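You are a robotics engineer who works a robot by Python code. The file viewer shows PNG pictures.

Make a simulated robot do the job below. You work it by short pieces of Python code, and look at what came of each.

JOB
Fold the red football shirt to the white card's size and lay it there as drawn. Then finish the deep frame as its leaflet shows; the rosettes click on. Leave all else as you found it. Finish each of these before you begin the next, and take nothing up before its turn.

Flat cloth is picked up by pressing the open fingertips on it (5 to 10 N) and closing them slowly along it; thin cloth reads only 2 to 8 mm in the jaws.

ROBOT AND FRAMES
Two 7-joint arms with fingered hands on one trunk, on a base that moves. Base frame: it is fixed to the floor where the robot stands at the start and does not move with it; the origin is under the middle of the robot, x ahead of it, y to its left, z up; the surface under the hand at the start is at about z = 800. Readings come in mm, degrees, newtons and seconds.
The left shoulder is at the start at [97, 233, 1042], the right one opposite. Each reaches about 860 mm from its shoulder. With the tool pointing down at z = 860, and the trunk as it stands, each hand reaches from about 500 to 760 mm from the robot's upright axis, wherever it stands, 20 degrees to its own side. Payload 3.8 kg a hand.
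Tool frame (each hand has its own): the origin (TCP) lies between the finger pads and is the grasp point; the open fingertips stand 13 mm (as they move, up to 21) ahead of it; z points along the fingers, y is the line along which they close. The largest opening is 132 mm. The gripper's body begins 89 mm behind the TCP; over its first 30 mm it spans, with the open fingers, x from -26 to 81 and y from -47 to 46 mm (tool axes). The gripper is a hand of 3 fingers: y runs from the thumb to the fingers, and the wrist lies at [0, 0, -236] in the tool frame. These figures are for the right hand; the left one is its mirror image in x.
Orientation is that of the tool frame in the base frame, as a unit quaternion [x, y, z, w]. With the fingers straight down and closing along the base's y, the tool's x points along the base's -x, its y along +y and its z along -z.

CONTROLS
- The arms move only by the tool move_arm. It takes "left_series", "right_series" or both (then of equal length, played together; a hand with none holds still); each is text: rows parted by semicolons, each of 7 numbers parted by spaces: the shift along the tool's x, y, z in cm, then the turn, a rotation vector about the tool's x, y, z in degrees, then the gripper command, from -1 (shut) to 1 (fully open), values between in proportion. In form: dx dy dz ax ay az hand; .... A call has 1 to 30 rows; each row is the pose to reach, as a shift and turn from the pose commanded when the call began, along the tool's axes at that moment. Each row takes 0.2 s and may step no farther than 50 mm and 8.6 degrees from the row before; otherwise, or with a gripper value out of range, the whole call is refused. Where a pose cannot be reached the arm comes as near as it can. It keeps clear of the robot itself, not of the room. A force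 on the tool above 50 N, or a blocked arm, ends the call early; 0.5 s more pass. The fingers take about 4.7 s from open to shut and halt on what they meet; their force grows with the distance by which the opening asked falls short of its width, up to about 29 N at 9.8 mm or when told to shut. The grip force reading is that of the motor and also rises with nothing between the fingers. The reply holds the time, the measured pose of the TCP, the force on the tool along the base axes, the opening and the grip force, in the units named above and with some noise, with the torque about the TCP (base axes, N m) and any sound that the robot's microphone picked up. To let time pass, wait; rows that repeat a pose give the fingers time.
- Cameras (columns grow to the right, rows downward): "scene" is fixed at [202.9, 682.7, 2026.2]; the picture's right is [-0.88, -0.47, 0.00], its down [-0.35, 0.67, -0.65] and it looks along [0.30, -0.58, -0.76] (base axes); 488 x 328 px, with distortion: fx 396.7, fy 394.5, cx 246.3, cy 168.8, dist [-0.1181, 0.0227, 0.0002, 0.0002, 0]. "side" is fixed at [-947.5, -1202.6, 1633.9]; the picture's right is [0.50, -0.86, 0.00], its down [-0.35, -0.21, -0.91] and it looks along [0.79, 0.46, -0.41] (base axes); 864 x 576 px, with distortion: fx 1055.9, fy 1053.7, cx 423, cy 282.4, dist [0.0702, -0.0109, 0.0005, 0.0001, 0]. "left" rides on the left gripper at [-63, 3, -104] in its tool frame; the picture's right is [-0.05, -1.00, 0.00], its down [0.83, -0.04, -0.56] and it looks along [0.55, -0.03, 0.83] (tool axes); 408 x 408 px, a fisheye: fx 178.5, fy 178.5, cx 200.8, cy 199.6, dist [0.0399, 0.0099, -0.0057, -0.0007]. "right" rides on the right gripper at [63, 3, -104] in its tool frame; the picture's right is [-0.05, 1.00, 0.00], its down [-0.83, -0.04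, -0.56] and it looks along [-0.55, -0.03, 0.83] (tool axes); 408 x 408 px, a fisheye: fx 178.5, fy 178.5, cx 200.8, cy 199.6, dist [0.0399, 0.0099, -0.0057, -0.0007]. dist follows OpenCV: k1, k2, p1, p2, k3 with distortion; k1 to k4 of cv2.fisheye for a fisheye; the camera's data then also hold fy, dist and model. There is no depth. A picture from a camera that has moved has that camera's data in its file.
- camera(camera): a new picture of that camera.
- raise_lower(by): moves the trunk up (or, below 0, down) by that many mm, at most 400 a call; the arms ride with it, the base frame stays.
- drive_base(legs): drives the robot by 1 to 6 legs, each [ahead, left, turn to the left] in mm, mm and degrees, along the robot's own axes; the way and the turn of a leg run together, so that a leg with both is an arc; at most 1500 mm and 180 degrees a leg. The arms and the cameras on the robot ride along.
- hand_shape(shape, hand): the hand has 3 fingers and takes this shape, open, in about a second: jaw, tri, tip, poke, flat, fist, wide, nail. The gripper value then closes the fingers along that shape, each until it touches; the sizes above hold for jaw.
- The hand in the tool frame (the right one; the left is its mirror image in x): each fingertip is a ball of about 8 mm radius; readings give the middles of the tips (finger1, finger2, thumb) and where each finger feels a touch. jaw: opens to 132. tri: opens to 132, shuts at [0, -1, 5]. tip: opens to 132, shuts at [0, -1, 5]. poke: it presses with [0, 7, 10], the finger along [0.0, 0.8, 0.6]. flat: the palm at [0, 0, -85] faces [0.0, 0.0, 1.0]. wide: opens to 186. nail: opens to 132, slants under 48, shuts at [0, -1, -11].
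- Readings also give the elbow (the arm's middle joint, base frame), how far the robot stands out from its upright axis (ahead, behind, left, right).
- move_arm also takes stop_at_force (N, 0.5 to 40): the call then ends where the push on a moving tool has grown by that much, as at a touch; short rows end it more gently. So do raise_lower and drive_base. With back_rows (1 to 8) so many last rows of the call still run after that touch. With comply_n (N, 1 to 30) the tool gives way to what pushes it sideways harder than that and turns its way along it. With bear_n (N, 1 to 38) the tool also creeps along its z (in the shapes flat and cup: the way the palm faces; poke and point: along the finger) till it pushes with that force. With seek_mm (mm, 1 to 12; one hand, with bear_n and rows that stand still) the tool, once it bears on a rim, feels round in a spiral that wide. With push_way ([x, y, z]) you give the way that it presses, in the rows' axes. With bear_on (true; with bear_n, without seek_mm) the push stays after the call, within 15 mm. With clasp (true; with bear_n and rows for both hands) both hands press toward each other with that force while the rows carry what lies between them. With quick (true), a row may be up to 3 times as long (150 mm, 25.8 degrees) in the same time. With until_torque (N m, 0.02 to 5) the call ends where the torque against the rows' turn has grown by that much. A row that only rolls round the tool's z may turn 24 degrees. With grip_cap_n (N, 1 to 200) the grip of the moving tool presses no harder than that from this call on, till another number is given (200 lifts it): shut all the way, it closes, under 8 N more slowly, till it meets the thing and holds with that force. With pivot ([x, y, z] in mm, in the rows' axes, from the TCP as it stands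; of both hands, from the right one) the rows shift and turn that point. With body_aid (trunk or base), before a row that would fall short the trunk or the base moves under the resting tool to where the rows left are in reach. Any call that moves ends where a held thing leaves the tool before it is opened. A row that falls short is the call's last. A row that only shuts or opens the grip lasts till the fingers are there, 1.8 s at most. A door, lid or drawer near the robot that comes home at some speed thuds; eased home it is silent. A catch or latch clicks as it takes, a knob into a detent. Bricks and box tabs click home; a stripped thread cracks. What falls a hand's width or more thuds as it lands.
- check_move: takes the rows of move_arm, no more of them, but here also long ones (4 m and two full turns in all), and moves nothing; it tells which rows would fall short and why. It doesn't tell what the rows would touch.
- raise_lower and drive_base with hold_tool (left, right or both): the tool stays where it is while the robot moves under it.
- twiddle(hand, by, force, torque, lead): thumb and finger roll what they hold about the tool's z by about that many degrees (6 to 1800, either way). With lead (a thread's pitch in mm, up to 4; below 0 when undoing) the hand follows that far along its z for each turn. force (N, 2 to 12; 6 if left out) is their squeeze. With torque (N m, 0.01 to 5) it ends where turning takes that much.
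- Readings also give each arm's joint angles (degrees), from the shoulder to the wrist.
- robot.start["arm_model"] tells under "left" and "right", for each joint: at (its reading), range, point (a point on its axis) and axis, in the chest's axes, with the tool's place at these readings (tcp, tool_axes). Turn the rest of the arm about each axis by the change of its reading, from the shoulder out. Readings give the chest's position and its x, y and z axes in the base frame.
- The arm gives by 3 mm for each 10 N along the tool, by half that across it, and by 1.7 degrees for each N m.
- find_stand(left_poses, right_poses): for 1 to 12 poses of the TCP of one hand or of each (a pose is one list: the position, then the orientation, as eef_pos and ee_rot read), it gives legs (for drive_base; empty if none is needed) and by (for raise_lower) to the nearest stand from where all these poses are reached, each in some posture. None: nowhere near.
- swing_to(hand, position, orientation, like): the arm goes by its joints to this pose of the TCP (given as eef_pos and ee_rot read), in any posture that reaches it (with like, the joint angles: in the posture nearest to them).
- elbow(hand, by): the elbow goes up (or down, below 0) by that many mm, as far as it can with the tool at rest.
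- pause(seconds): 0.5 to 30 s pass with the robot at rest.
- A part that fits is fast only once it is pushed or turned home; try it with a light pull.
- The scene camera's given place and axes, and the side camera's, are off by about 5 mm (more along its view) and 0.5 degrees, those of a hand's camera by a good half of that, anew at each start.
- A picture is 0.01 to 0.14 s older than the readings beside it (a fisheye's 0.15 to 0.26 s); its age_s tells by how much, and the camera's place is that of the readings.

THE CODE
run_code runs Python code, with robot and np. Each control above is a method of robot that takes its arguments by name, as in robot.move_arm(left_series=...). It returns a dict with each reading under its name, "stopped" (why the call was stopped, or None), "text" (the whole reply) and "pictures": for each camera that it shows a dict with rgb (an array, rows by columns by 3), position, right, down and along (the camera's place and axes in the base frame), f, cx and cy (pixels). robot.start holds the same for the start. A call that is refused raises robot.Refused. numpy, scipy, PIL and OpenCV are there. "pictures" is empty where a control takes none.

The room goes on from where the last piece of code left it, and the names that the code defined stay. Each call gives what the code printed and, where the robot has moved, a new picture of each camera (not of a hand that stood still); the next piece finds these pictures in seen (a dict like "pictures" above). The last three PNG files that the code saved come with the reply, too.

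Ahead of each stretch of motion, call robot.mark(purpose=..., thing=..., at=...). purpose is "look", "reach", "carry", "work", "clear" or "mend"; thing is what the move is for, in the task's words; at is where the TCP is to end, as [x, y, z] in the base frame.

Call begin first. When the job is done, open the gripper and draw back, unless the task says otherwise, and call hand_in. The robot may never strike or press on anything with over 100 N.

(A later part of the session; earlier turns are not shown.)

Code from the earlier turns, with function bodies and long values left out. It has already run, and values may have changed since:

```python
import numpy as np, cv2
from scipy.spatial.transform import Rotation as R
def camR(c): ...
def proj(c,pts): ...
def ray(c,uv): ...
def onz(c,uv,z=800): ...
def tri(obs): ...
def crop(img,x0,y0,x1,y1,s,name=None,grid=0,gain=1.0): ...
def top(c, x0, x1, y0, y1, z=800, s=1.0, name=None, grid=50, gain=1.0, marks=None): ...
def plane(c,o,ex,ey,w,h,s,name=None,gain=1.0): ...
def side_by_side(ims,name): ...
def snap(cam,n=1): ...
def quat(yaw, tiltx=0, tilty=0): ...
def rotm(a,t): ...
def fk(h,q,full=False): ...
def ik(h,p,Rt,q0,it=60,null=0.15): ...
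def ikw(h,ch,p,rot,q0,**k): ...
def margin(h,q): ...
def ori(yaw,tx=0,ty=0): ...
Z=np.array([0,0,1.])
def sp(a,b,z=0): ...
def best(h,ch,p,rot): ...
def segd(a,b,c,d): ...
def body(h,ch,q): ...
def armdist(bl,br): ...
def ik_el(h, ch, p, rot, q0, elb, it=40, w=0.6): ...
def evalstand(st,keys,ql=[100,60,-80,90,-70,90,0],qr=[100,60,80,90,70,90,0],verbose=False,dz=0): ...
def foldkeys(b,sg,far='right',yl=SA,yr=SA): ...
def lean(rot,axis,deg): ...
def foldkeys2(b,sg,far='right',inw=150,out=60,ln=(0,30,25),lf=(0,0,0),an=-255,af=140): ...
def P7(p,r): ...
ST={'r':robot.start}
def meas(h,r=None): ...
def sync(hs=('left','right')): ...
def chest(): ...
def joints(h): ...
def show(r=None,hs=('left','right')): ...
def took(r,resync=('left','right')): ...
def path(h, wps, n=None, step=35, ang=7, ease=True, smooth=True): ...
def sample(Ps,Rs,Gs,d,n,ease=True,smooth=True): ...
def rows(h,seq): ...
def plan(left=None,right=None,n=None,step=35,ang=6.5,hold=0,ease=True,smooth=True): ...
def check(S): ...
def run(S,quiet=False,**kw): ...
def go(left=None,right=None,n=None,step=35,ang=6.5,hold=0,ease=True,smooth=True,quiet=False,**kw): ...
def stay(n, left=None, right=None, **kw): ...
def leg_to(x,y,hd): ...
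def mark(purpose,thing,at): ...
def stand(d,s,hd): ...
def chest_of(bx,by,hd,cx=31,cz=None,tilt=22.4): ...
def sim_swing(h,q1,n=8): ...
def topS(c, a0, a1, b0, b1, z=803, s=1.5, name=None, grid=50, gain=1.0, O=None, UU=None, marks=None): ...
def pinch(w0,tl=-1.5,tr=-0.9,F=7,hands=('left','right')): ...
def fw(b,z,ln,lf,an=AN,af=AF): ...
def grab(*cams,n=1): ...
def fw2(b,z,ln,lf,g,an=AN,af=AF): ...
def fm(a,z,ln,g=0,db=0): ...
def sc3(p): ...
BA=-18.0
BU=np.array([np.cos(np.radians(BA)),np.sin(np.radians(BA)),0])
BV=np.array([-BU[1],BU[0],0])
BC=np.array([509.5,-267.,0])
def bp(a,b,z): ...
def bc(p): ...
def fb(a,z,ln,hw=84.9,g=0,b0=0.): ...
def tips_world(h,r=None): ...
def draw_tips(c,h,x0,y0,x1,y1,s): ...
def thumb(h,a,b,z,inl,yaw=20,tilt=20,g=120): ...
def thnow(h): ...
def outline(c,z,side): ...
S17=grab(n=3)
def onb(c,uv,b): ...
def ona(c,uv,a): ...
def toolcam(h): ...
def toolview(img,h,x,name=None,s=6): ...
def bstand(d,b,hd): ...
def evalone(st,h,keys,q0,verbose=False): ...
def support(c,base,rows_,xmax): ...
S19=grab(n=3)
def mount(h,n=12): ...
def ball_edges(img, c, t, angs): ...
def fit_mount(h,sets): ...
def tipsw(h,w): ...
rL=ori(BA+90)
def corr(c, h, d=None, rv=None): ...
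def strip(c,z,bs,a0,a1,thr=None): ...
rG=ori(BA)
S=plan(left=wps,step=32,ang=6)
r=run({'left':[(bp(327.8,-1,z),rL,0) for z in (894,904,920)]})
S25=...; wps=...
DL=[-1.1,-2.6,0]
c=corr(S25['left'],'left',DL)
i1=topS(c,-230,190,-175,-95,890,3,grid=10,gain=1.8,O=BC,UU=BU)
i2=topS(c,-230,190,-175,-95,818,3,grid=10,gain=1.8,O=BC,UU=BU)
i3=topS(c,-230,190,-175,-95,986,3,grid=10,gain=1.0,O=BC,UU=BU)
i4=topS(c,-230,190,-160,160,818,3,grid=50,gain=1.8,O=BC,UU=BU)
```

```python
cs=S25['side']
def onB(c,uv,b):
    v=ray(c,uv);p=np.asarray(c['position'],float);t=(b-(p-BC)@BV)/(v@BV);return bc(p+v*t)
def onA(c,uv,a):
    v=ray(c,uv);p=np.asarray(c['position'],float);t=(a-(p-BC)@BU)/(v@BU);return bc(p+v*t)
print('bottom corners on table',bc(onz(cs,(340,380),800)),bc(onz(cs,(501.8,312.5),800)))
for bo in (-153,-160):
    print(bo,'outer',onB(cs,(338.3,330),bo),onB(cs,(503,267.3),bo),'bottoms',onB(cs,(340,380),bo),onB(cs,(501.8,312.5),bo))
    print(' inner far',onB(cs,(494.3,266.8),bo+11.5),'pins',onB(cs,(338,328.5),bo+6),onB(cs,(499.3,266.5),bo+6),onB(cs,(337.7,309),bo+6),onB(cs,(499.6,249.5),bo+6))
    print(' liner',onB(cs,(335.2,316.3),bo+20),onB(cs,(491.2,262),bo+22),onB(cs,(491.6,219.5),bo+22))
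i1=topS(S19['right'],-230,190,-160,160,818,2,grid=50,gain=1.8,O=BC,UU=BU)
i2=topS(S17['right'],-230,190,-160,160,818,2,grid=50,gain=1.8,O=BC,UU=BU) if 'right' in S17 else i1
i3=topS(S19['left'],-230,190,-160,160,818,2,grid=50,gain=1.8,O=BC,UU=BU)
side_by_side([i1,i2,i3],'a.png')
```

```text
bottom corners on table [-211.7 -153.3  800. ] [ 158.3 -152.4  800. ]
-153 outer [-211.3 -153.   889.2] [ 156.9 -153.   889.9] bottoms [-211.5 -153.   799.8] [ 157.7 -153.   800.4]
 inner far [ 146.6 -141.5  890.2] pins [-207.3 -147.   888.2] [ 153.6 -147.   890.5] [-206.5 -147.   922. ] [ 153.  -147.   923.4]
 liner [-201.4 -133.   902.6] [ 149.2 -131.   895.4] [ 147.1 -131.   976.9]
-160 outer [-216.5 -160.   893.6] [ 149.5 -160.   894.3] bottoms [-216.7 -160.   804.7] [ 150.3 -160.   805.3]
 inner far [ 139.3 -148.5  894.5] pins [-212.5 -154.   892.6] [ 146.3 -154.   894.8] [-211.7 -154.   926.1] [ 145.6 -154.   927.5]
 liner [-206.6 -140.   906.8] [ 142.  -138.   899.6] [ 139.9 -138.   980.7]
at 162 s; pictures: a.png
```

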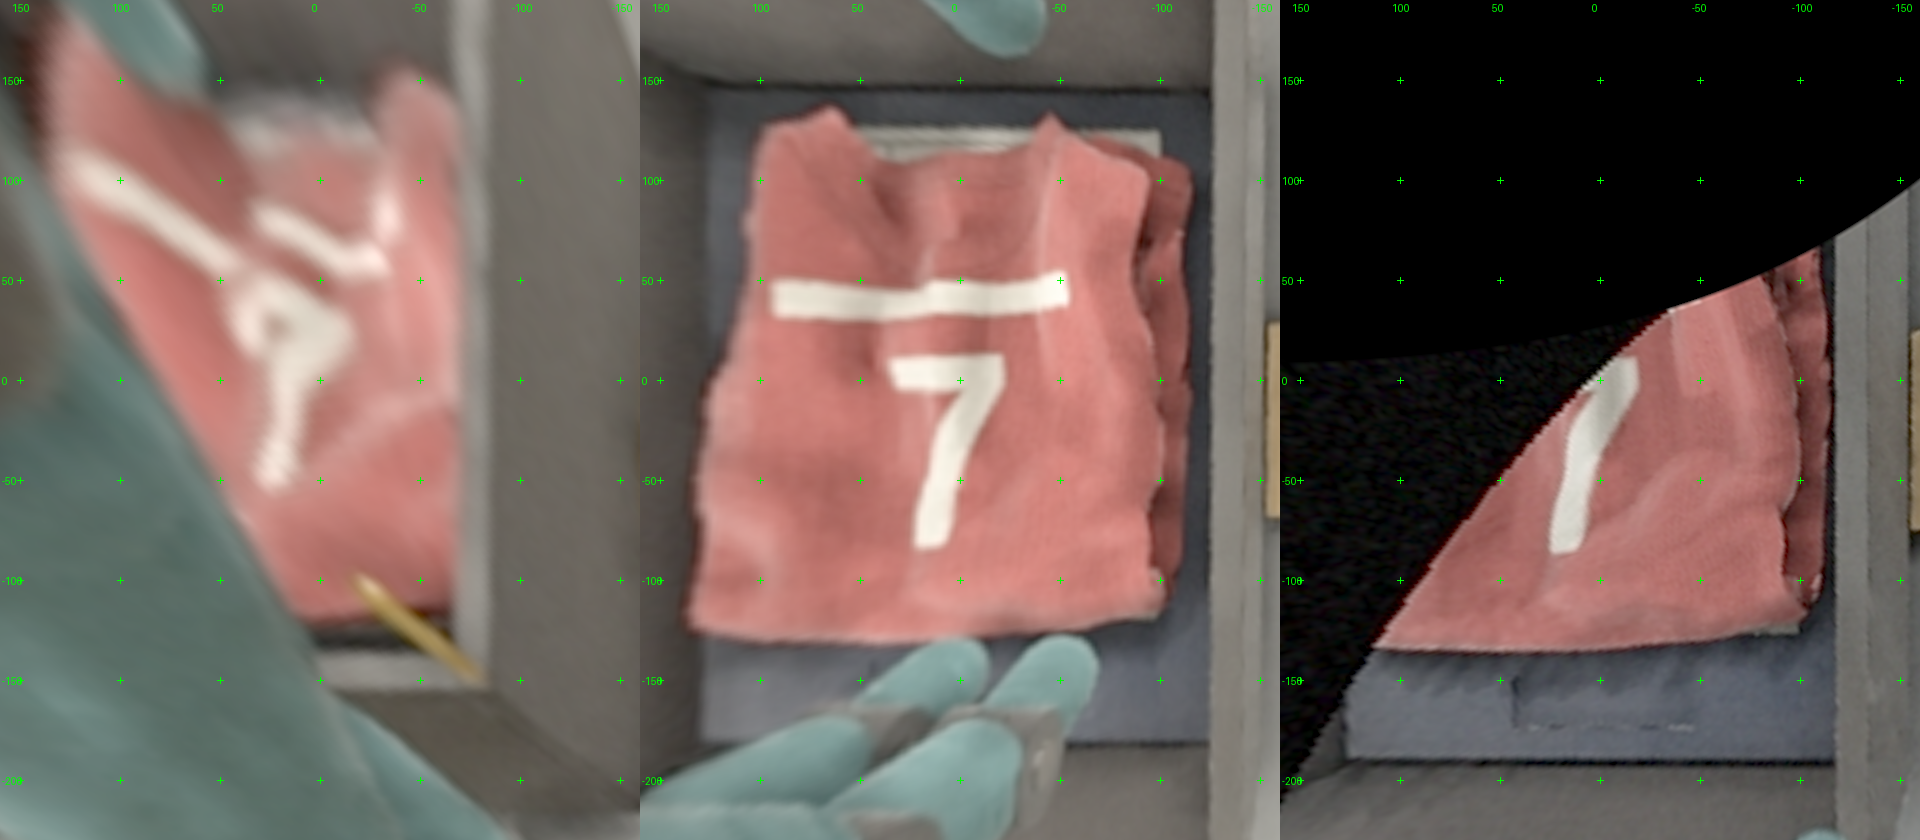

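```python
took(robot.pause(seconds=0.5),resync=())
S26=grab('left','side','right','scene',n=6)
print({k:v.get('age_s') for k,v in S26.items()})
c=corr(S26['left'],'left',DL)
print(bc(c['position']),bc(meas('left')[0]),ST['r']['left_ee_rot'])
i1=topS(c,-230,190,-175,-95,890,3,grid=10,gain=1.8,O=BC,UU=BU)
i2=topS(c,-230,190,-175,-95,818,3,grid=10,gain=1.8,O=BC,UU=BU)
i3=topS(c,-230,190,-175,-95,986,3,grid=10,gain=1.0,O=BC,UU=BU)
i4=topS(c,-230,190,-160,160,818,3,grid=50,gain=1.8,O=BC,UU=BU)
side_by_side([i1,i2,i3,i4],'a.png')
side_by_side([crop(S26['side'],315,270,365,390,10,grid=5,gain=1.7),crop(S26['side'],465,205,515,325,10,grid=5,gain=1.7)],'b.png')
```

```text
{'left': 0.248, 'side': 0.117, 'right': 0.172, 'scene': 0.077}
[  43.2 -126.1 1089.1] [ -20.2 -127.6  985.3] [0.155, 0.988, -0.001, -0.001]
at 163 s; pictures: scene, side, a.png, b.png
```

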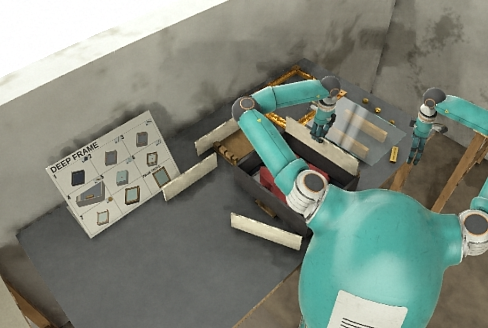

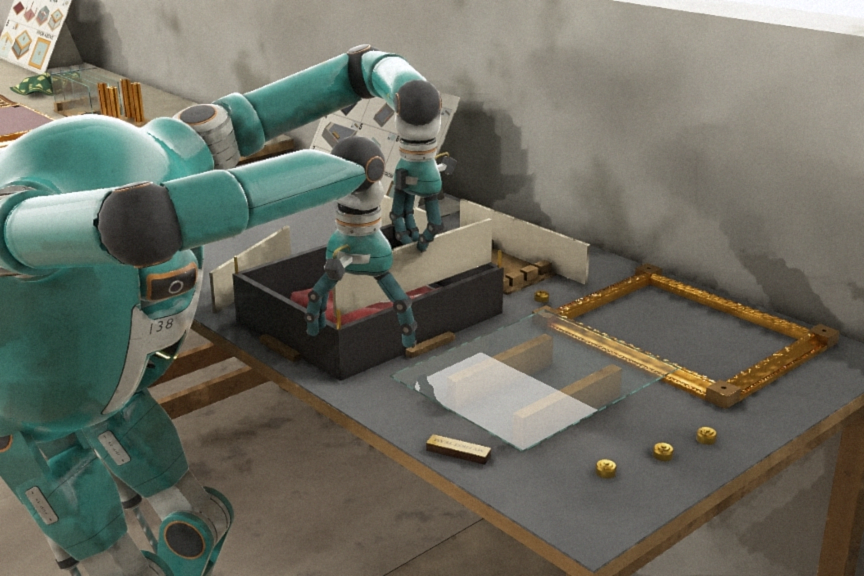

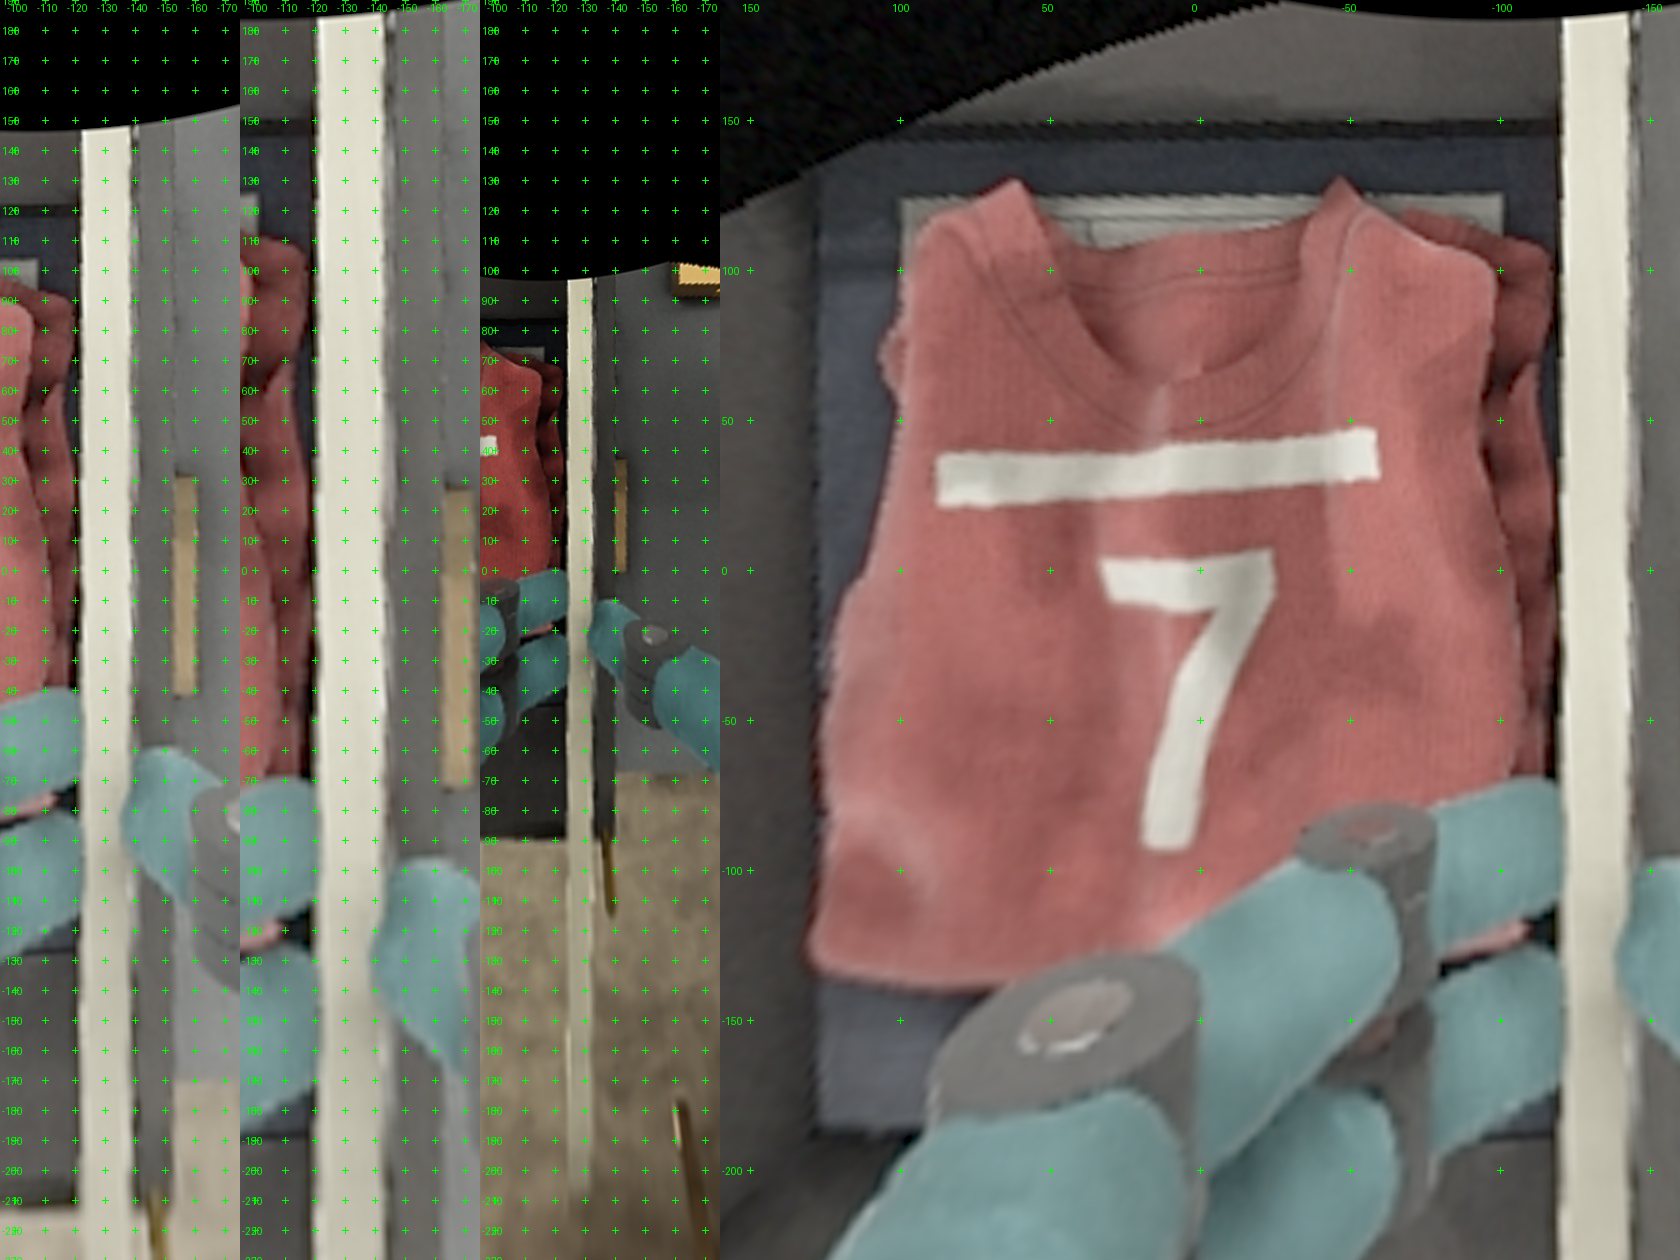

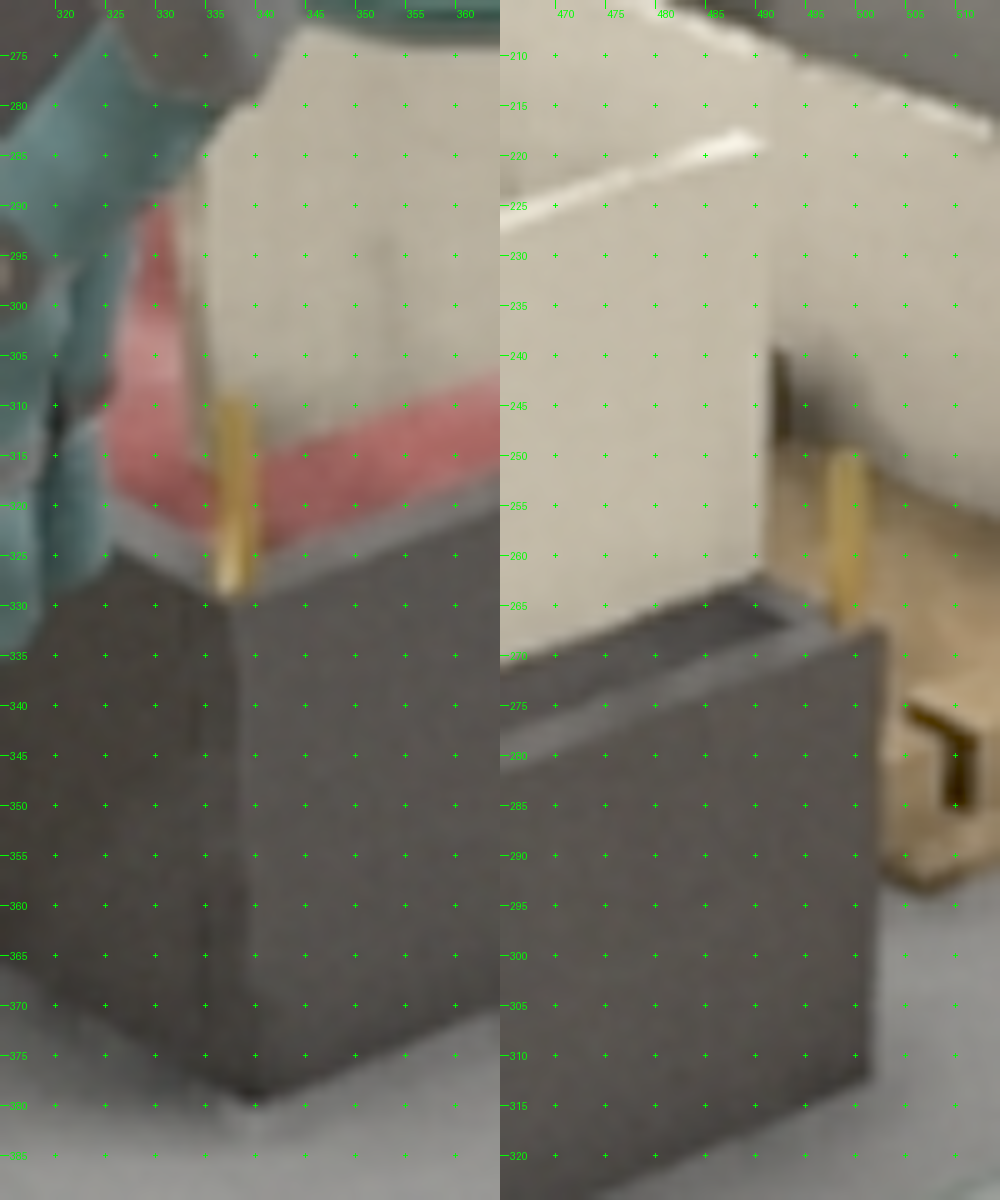

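```python
rT=lean(rG,BV,3)
go(left=[(bp(-20.5,-131.5,984),lean(rG,BV,2),0),(bp(-20.5,-132,976.5),rT,0)],n=4,ease=False,quiet=True)
show(hs=('left',))
r=run({'left':[(bp(-20.5+d,-132,976.5),rT,0) for d in (1.5,2.7,3.7,4.7,5.7,6.7,7.7,8.7,9.7)]},stop_at_force=1.2)
print(bc(meas('left')[0]))
S27=grab('side',n=3)
side_by_side([crop(S27['side'],315,270,365,390,10,grid=5,gain=1.7),crop(S27['side'],465,205,515,325,10,grid=5,gain=1.7)],'b.png')
```

```text
t 164.0 stopped: None
  left [449.7, -385.3, 976.4] F [0.2, -0.2, -0.8] T [0.03, 0.02, -0.01] w 6.0 gf 22.3 q [111, 82, -74, 111, -72, 90, 27]
  | left_touch: [[-12.3, 4.2, 3.8], [12.1, 4.9, 4.4], [-0.5, -4.0, 2.6]]
  | left joints allow a turn about the tool's z of: [200.0, -150.0]
** ended off plan
t 166.5 stopped: stopped in row 9 (left hand): the force on the tool changed by as much as was asked; the commanded pose now lies on the row's line, as far along as the tool got
  left [457.4, -388.2, 976.4] F [-0.3, 0.1, -0.6] T [0.01, 0.03, -0.01] w 6.0 gf 21.8 q [110, 83, -74, 110, -73, 90, 25]
  | left_touch: [[-12.0, 4.7, 4.2], [11.6, 4.6, 3.3], [-0.2, -4.2, 3.0]]
  | left joints allow a turn about the tool's z of: [200.0, -150.0]
  | stopped in row 9 (left hand): the force on the tool changed by as much as was asked; the commanded pose now lies on the row's line, as far along as the tool got
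[ -12.1 -131.4  976.4]
at 166 s; pictures: scene, left, side, b.png
```

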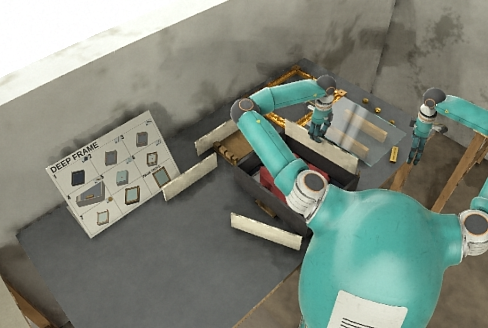

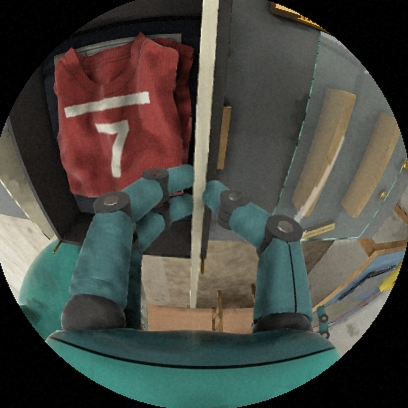

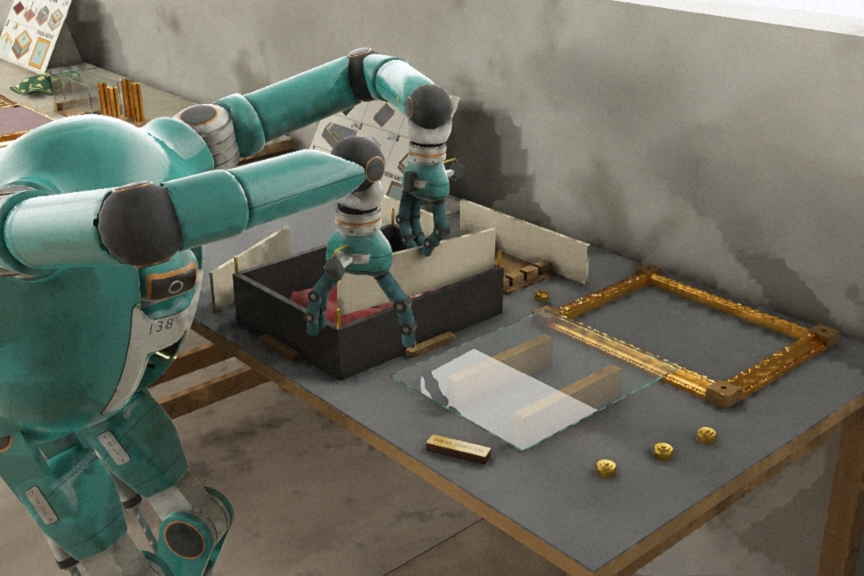

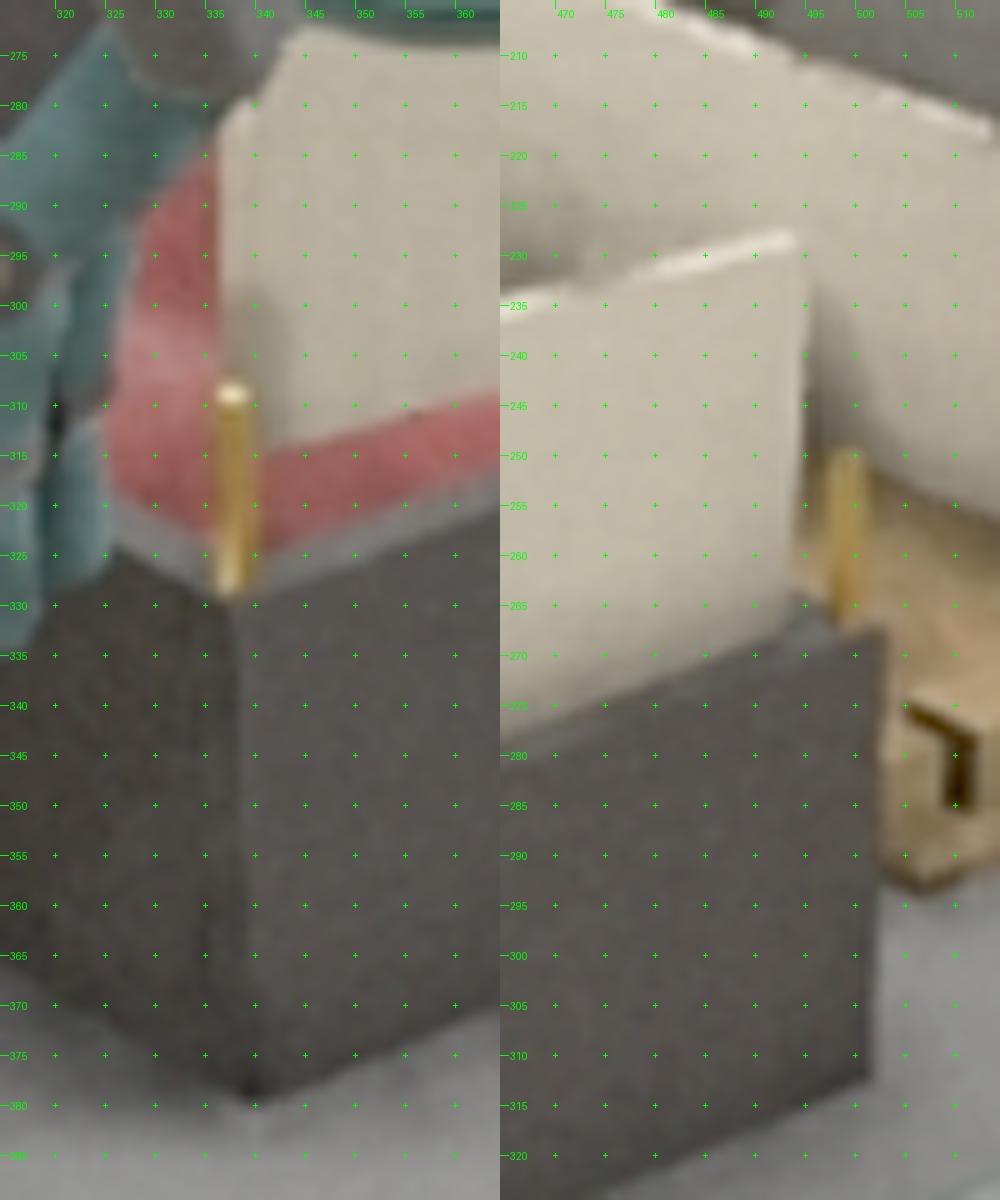

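```python
def about(p,ro,piv,axis,deg):
    q=R.from_rotvec(np.asarray(axis)*np.radians(deg));return piv+q.apply(p-piv),q*ro
p0=bp(-12.6,-132,976.5);piv=p0+166.1*BU-81.8*Z
seq=[]
for d in (-1,-2,-3,-3.9):
    p,ro=about(p0,rT,piv,BV,d);seq.append((p,ro,0))
rF=seq[-1][1];pf=bc(seq[-1][0]);print(pf)
for z in np.arange(pf[2]-5,921,-5): seq.append((bp(pf[0]-0.6,-132.5,z),rF,0))
r=run({'left':seq+[seq[-1]]},stop_at_force=1.6)
print(bc(meas('left')[0]))
S28=grab('left','side',n=4)
c=corr(S28['left'],'left',DL)
i1=topS(c,-230,190,-175,-95,893,3,grid=10,gain=1.8,O=BC,UU=BU)
i2=topS(c,-230,190,-175,-95,818,3,grid=10,gain=1.8,O=BC,UU=BU)
i3=topS(c,-230,190,-175,-95,meas('left')[0][2]+2,3,grid=10,gain=1.0,O=BC,UU=BU)
side_by_side([i1,i2,i3,crop(S28['side'],315,270,365,390,10,grid=5,gain=1.7),crop(S28['side'],465,205,515,325,10,grid=5,gain=1.7)],'a.png')
```

```text
[ -17.8 -132.   965. ]
t 169.3 stopped: None
  left [450.8, -386.8, 924.5] F [0.1, -0.3, -0.6] T [0.05, 0.01, -0.01] w 6.0 gf 21.8 q [106, 80, -77, 114, -81, 86, 30]
  | left_touch: [[-11.9, 4.0, 3.9], [12.2, 3.4, 3.8], [-0.9, -4.1, 3.3]]
  | left joints allow a turn about the tool's z of: [200.0, -140.0]
[ -18.8 -132.1  924.5]
at 169 s; pictures: scene, left, side, a.png
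```

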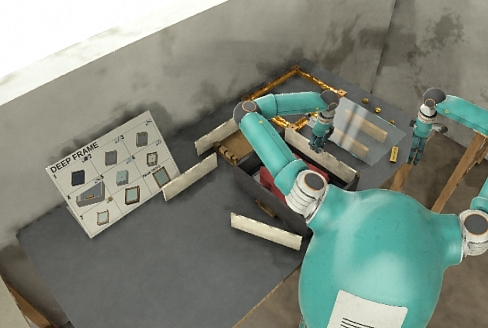

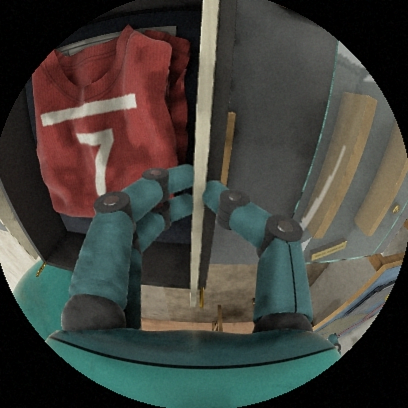

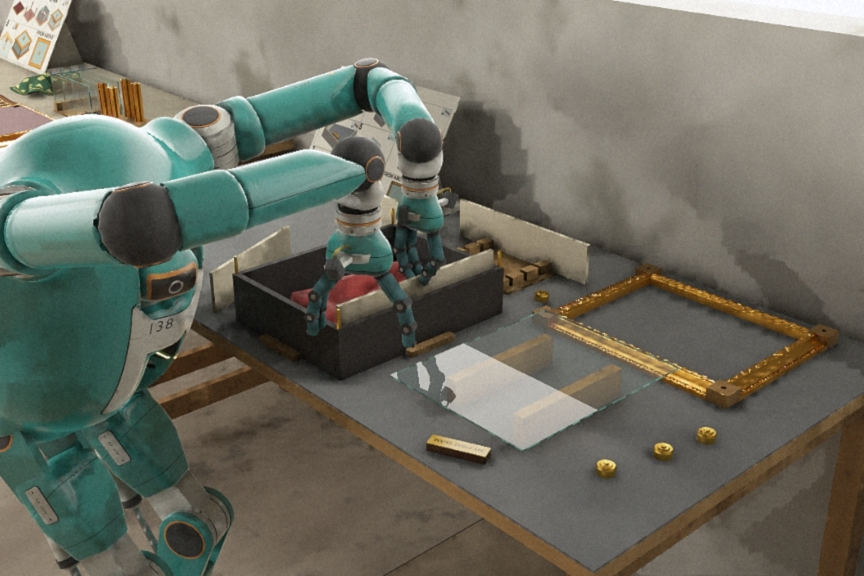

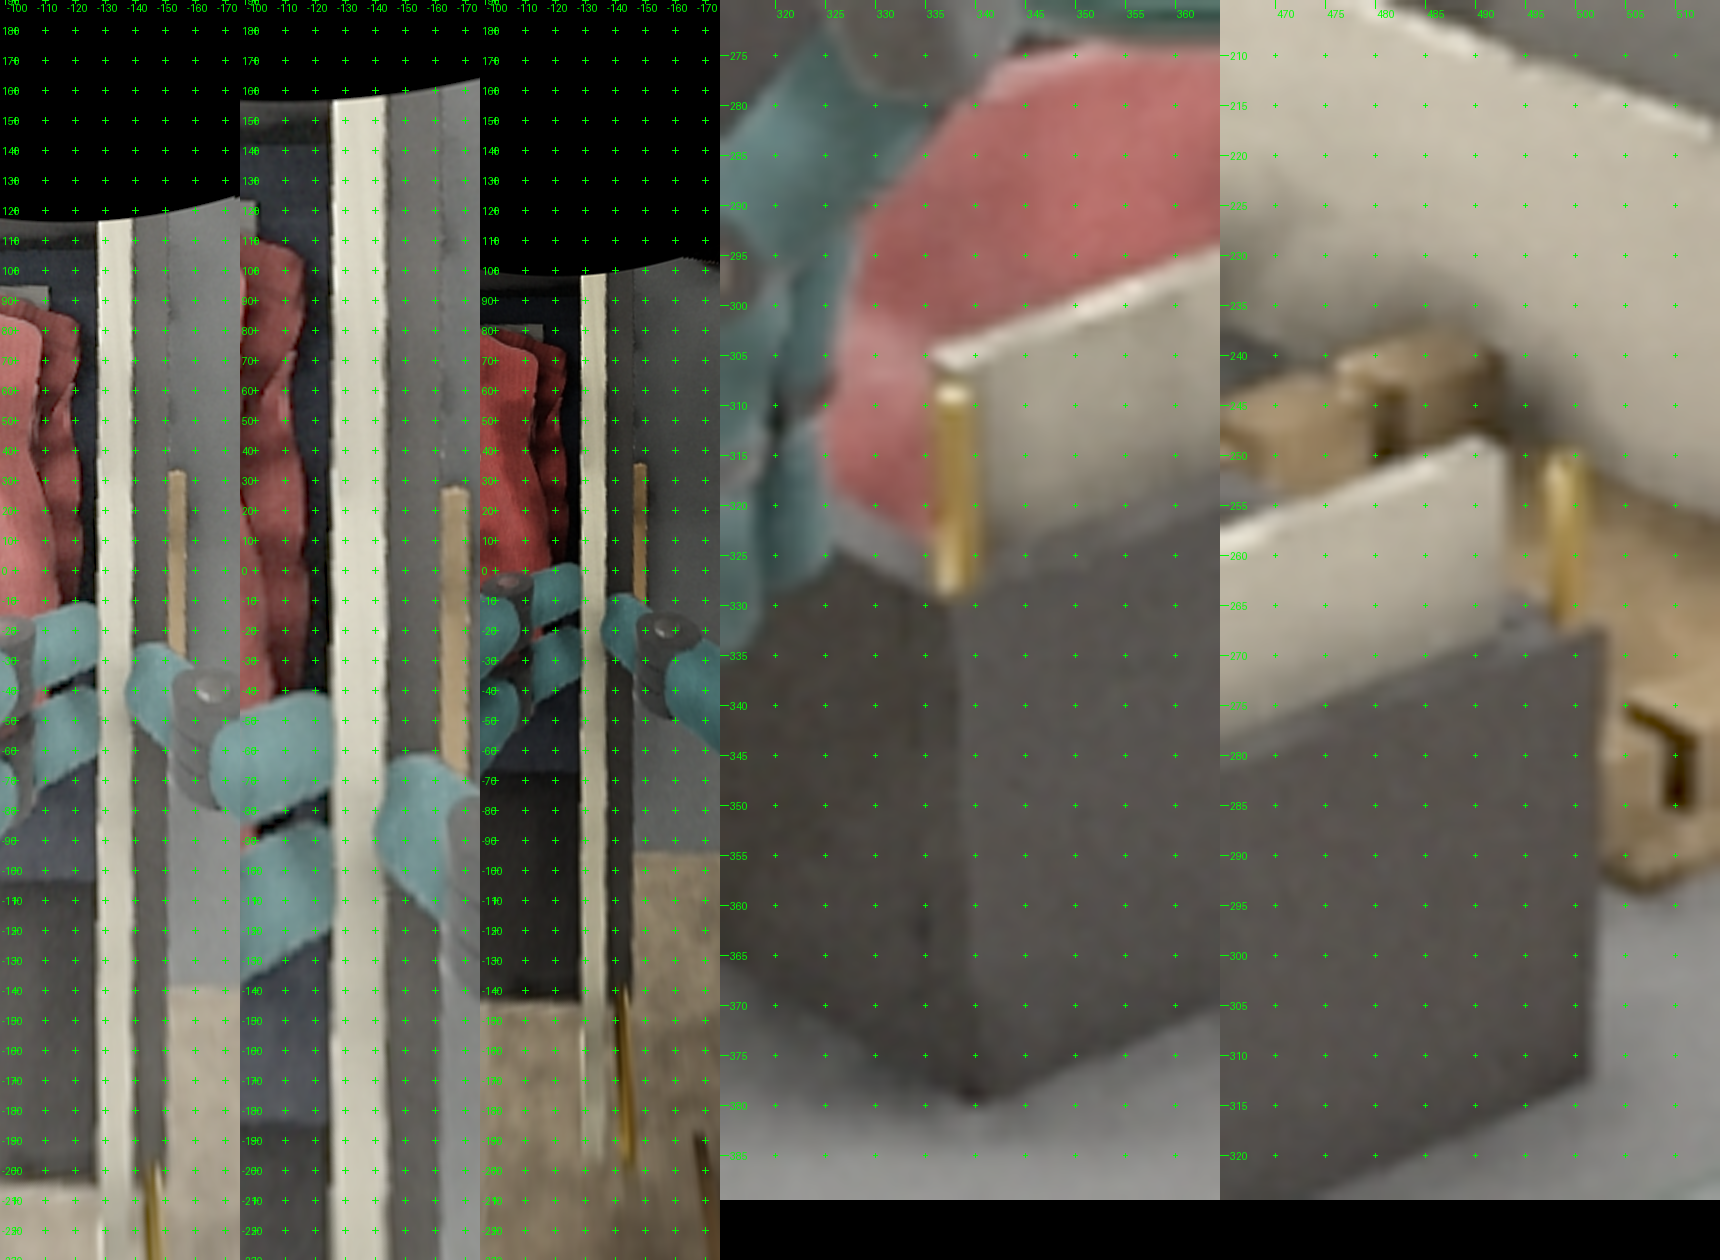

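```python
rF2=lean(rF,BU,-1.0)
seq=[(bp(-18.6,-132.5,920),lean(rF,BU,-0.3),0),(bp(-18.6,-133,915),lean(rF,BU,-0.7),0),(bp(-18.6,-133.3,911),rF2,0),(bp(-18.6,-134,909),rF2,0)]
seq+=[(bp(-18.6,b,909),rF2,0) for b in (-135,-136,-137,-138)]
r=run({'left':seq},stop_at_force=1.0)
print(bc(meas('left')[0]))
S29=grab('left','side',n=4)
c=corr(S29['left'],'left',DL)
i1=topS(c,-230,190,-175,-95,893,3,grid=10,gain=1.8,O=BC,UU=BU)
i3=topS(c,-230,190,-175,-95,meas('left')[0][2]+2,3,grid=10,gain=1.0,O=BC,UU=BU)
side_by_side([i1,i3,crop(S29['side'],320,230,520,350,7,grid=10,gain=1.7)],'a.png')
```

```text
** ended off plan
t 171.0 stopped: stopped in row 6 (left hand): the force on the tool changed by as much as was asked; the commanded pose now lies on the row's line, as far along as the tool got
  left [450.2, -388.6, 909.0] F [0.5, 0.6, -0.6] T [0.03, 0.04, -0.01] w 6.0 gf 22.0 q [104, 80, -77, 115, -83, 83, 31]
  | left_touch: [[-12.5, 4.0, 5.4], [12.1, 3.6, 4.1], [0.2, -3.6, 2.6]]
  | left joints allow a turn about the tool's z of: [200.0, -140.0]
  | stopped in row 6 (left hand): the force on the tool changed by as much as was asked; the commanded pose now lies on the row's line, as far along as the tool got
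[ -18.8 -134.   909. ]
at 171 s; pictures: scene, left, side, a.png
```

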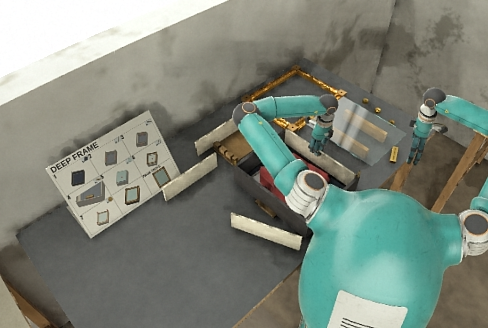

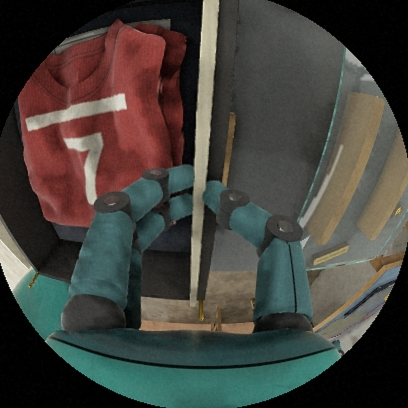

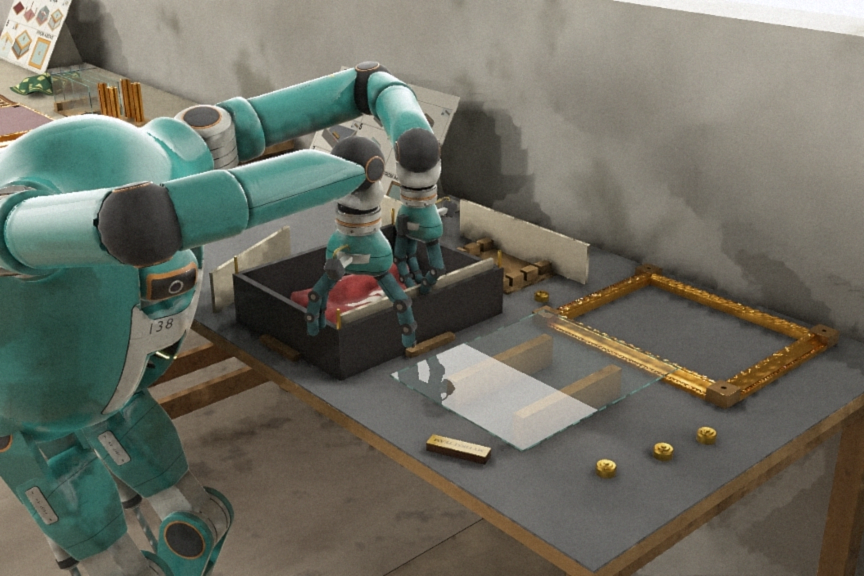

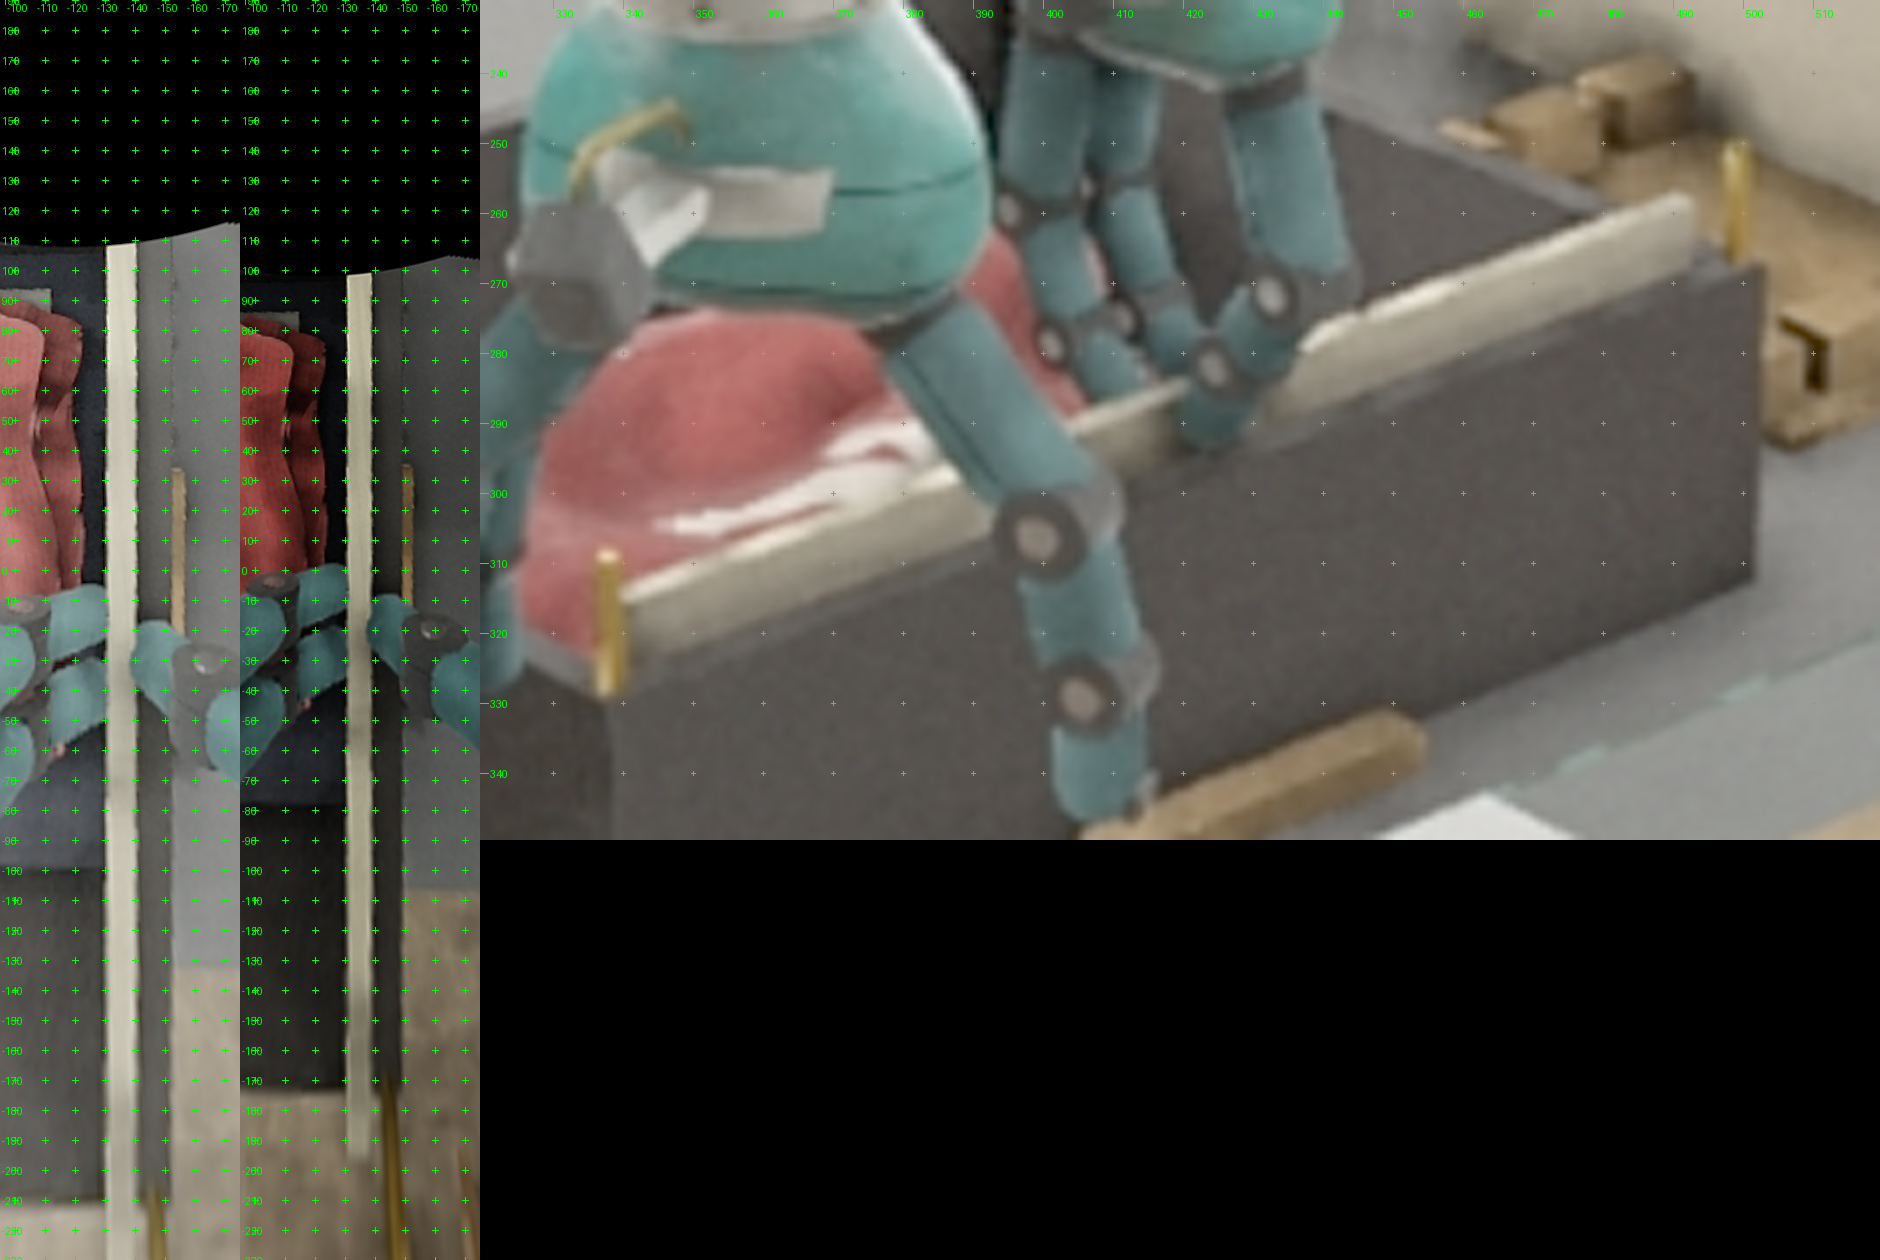

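```python
r=run({'left':[(bp(-18.6,-135,907.5),rF2,0),(bp(-18.6,-135,907.5),rF2,16),(bp(-18.6,-135,907.5),rF2,16),(bp(-18.6,-135,907.5),rF2,16)]})
S30=grab('left','side',n=4)
c=corr(S30['left'],'left',DL)
i1=topS(c,-230,190,-175,-95,892,3,grid=10,gain=1.8,O=BC,UU=BU)
side_by_side([i1,crop(S30['side'],320,230,520,350,7,grid=10,gain=1.7)],'a.png')
```

```text
t 172.8 stopped: None
  left [450.8, -389.7, 907.9] F [0.3, 0.0, 0.2] T [0.01, 0.04, -0.01] w 16.4 gf 0.0 q [104, 80, -77, 115, -83, 83, 31]
  | left_mean force: [0.32, 0.01, 0.28]
  | right_mean force: [-0.54, -0.2, 0.04]
  | left joints allow a turn about the tool's z of: [200.0, -140.0]
at 173 s; pictures: scene, left, side, a.png
```

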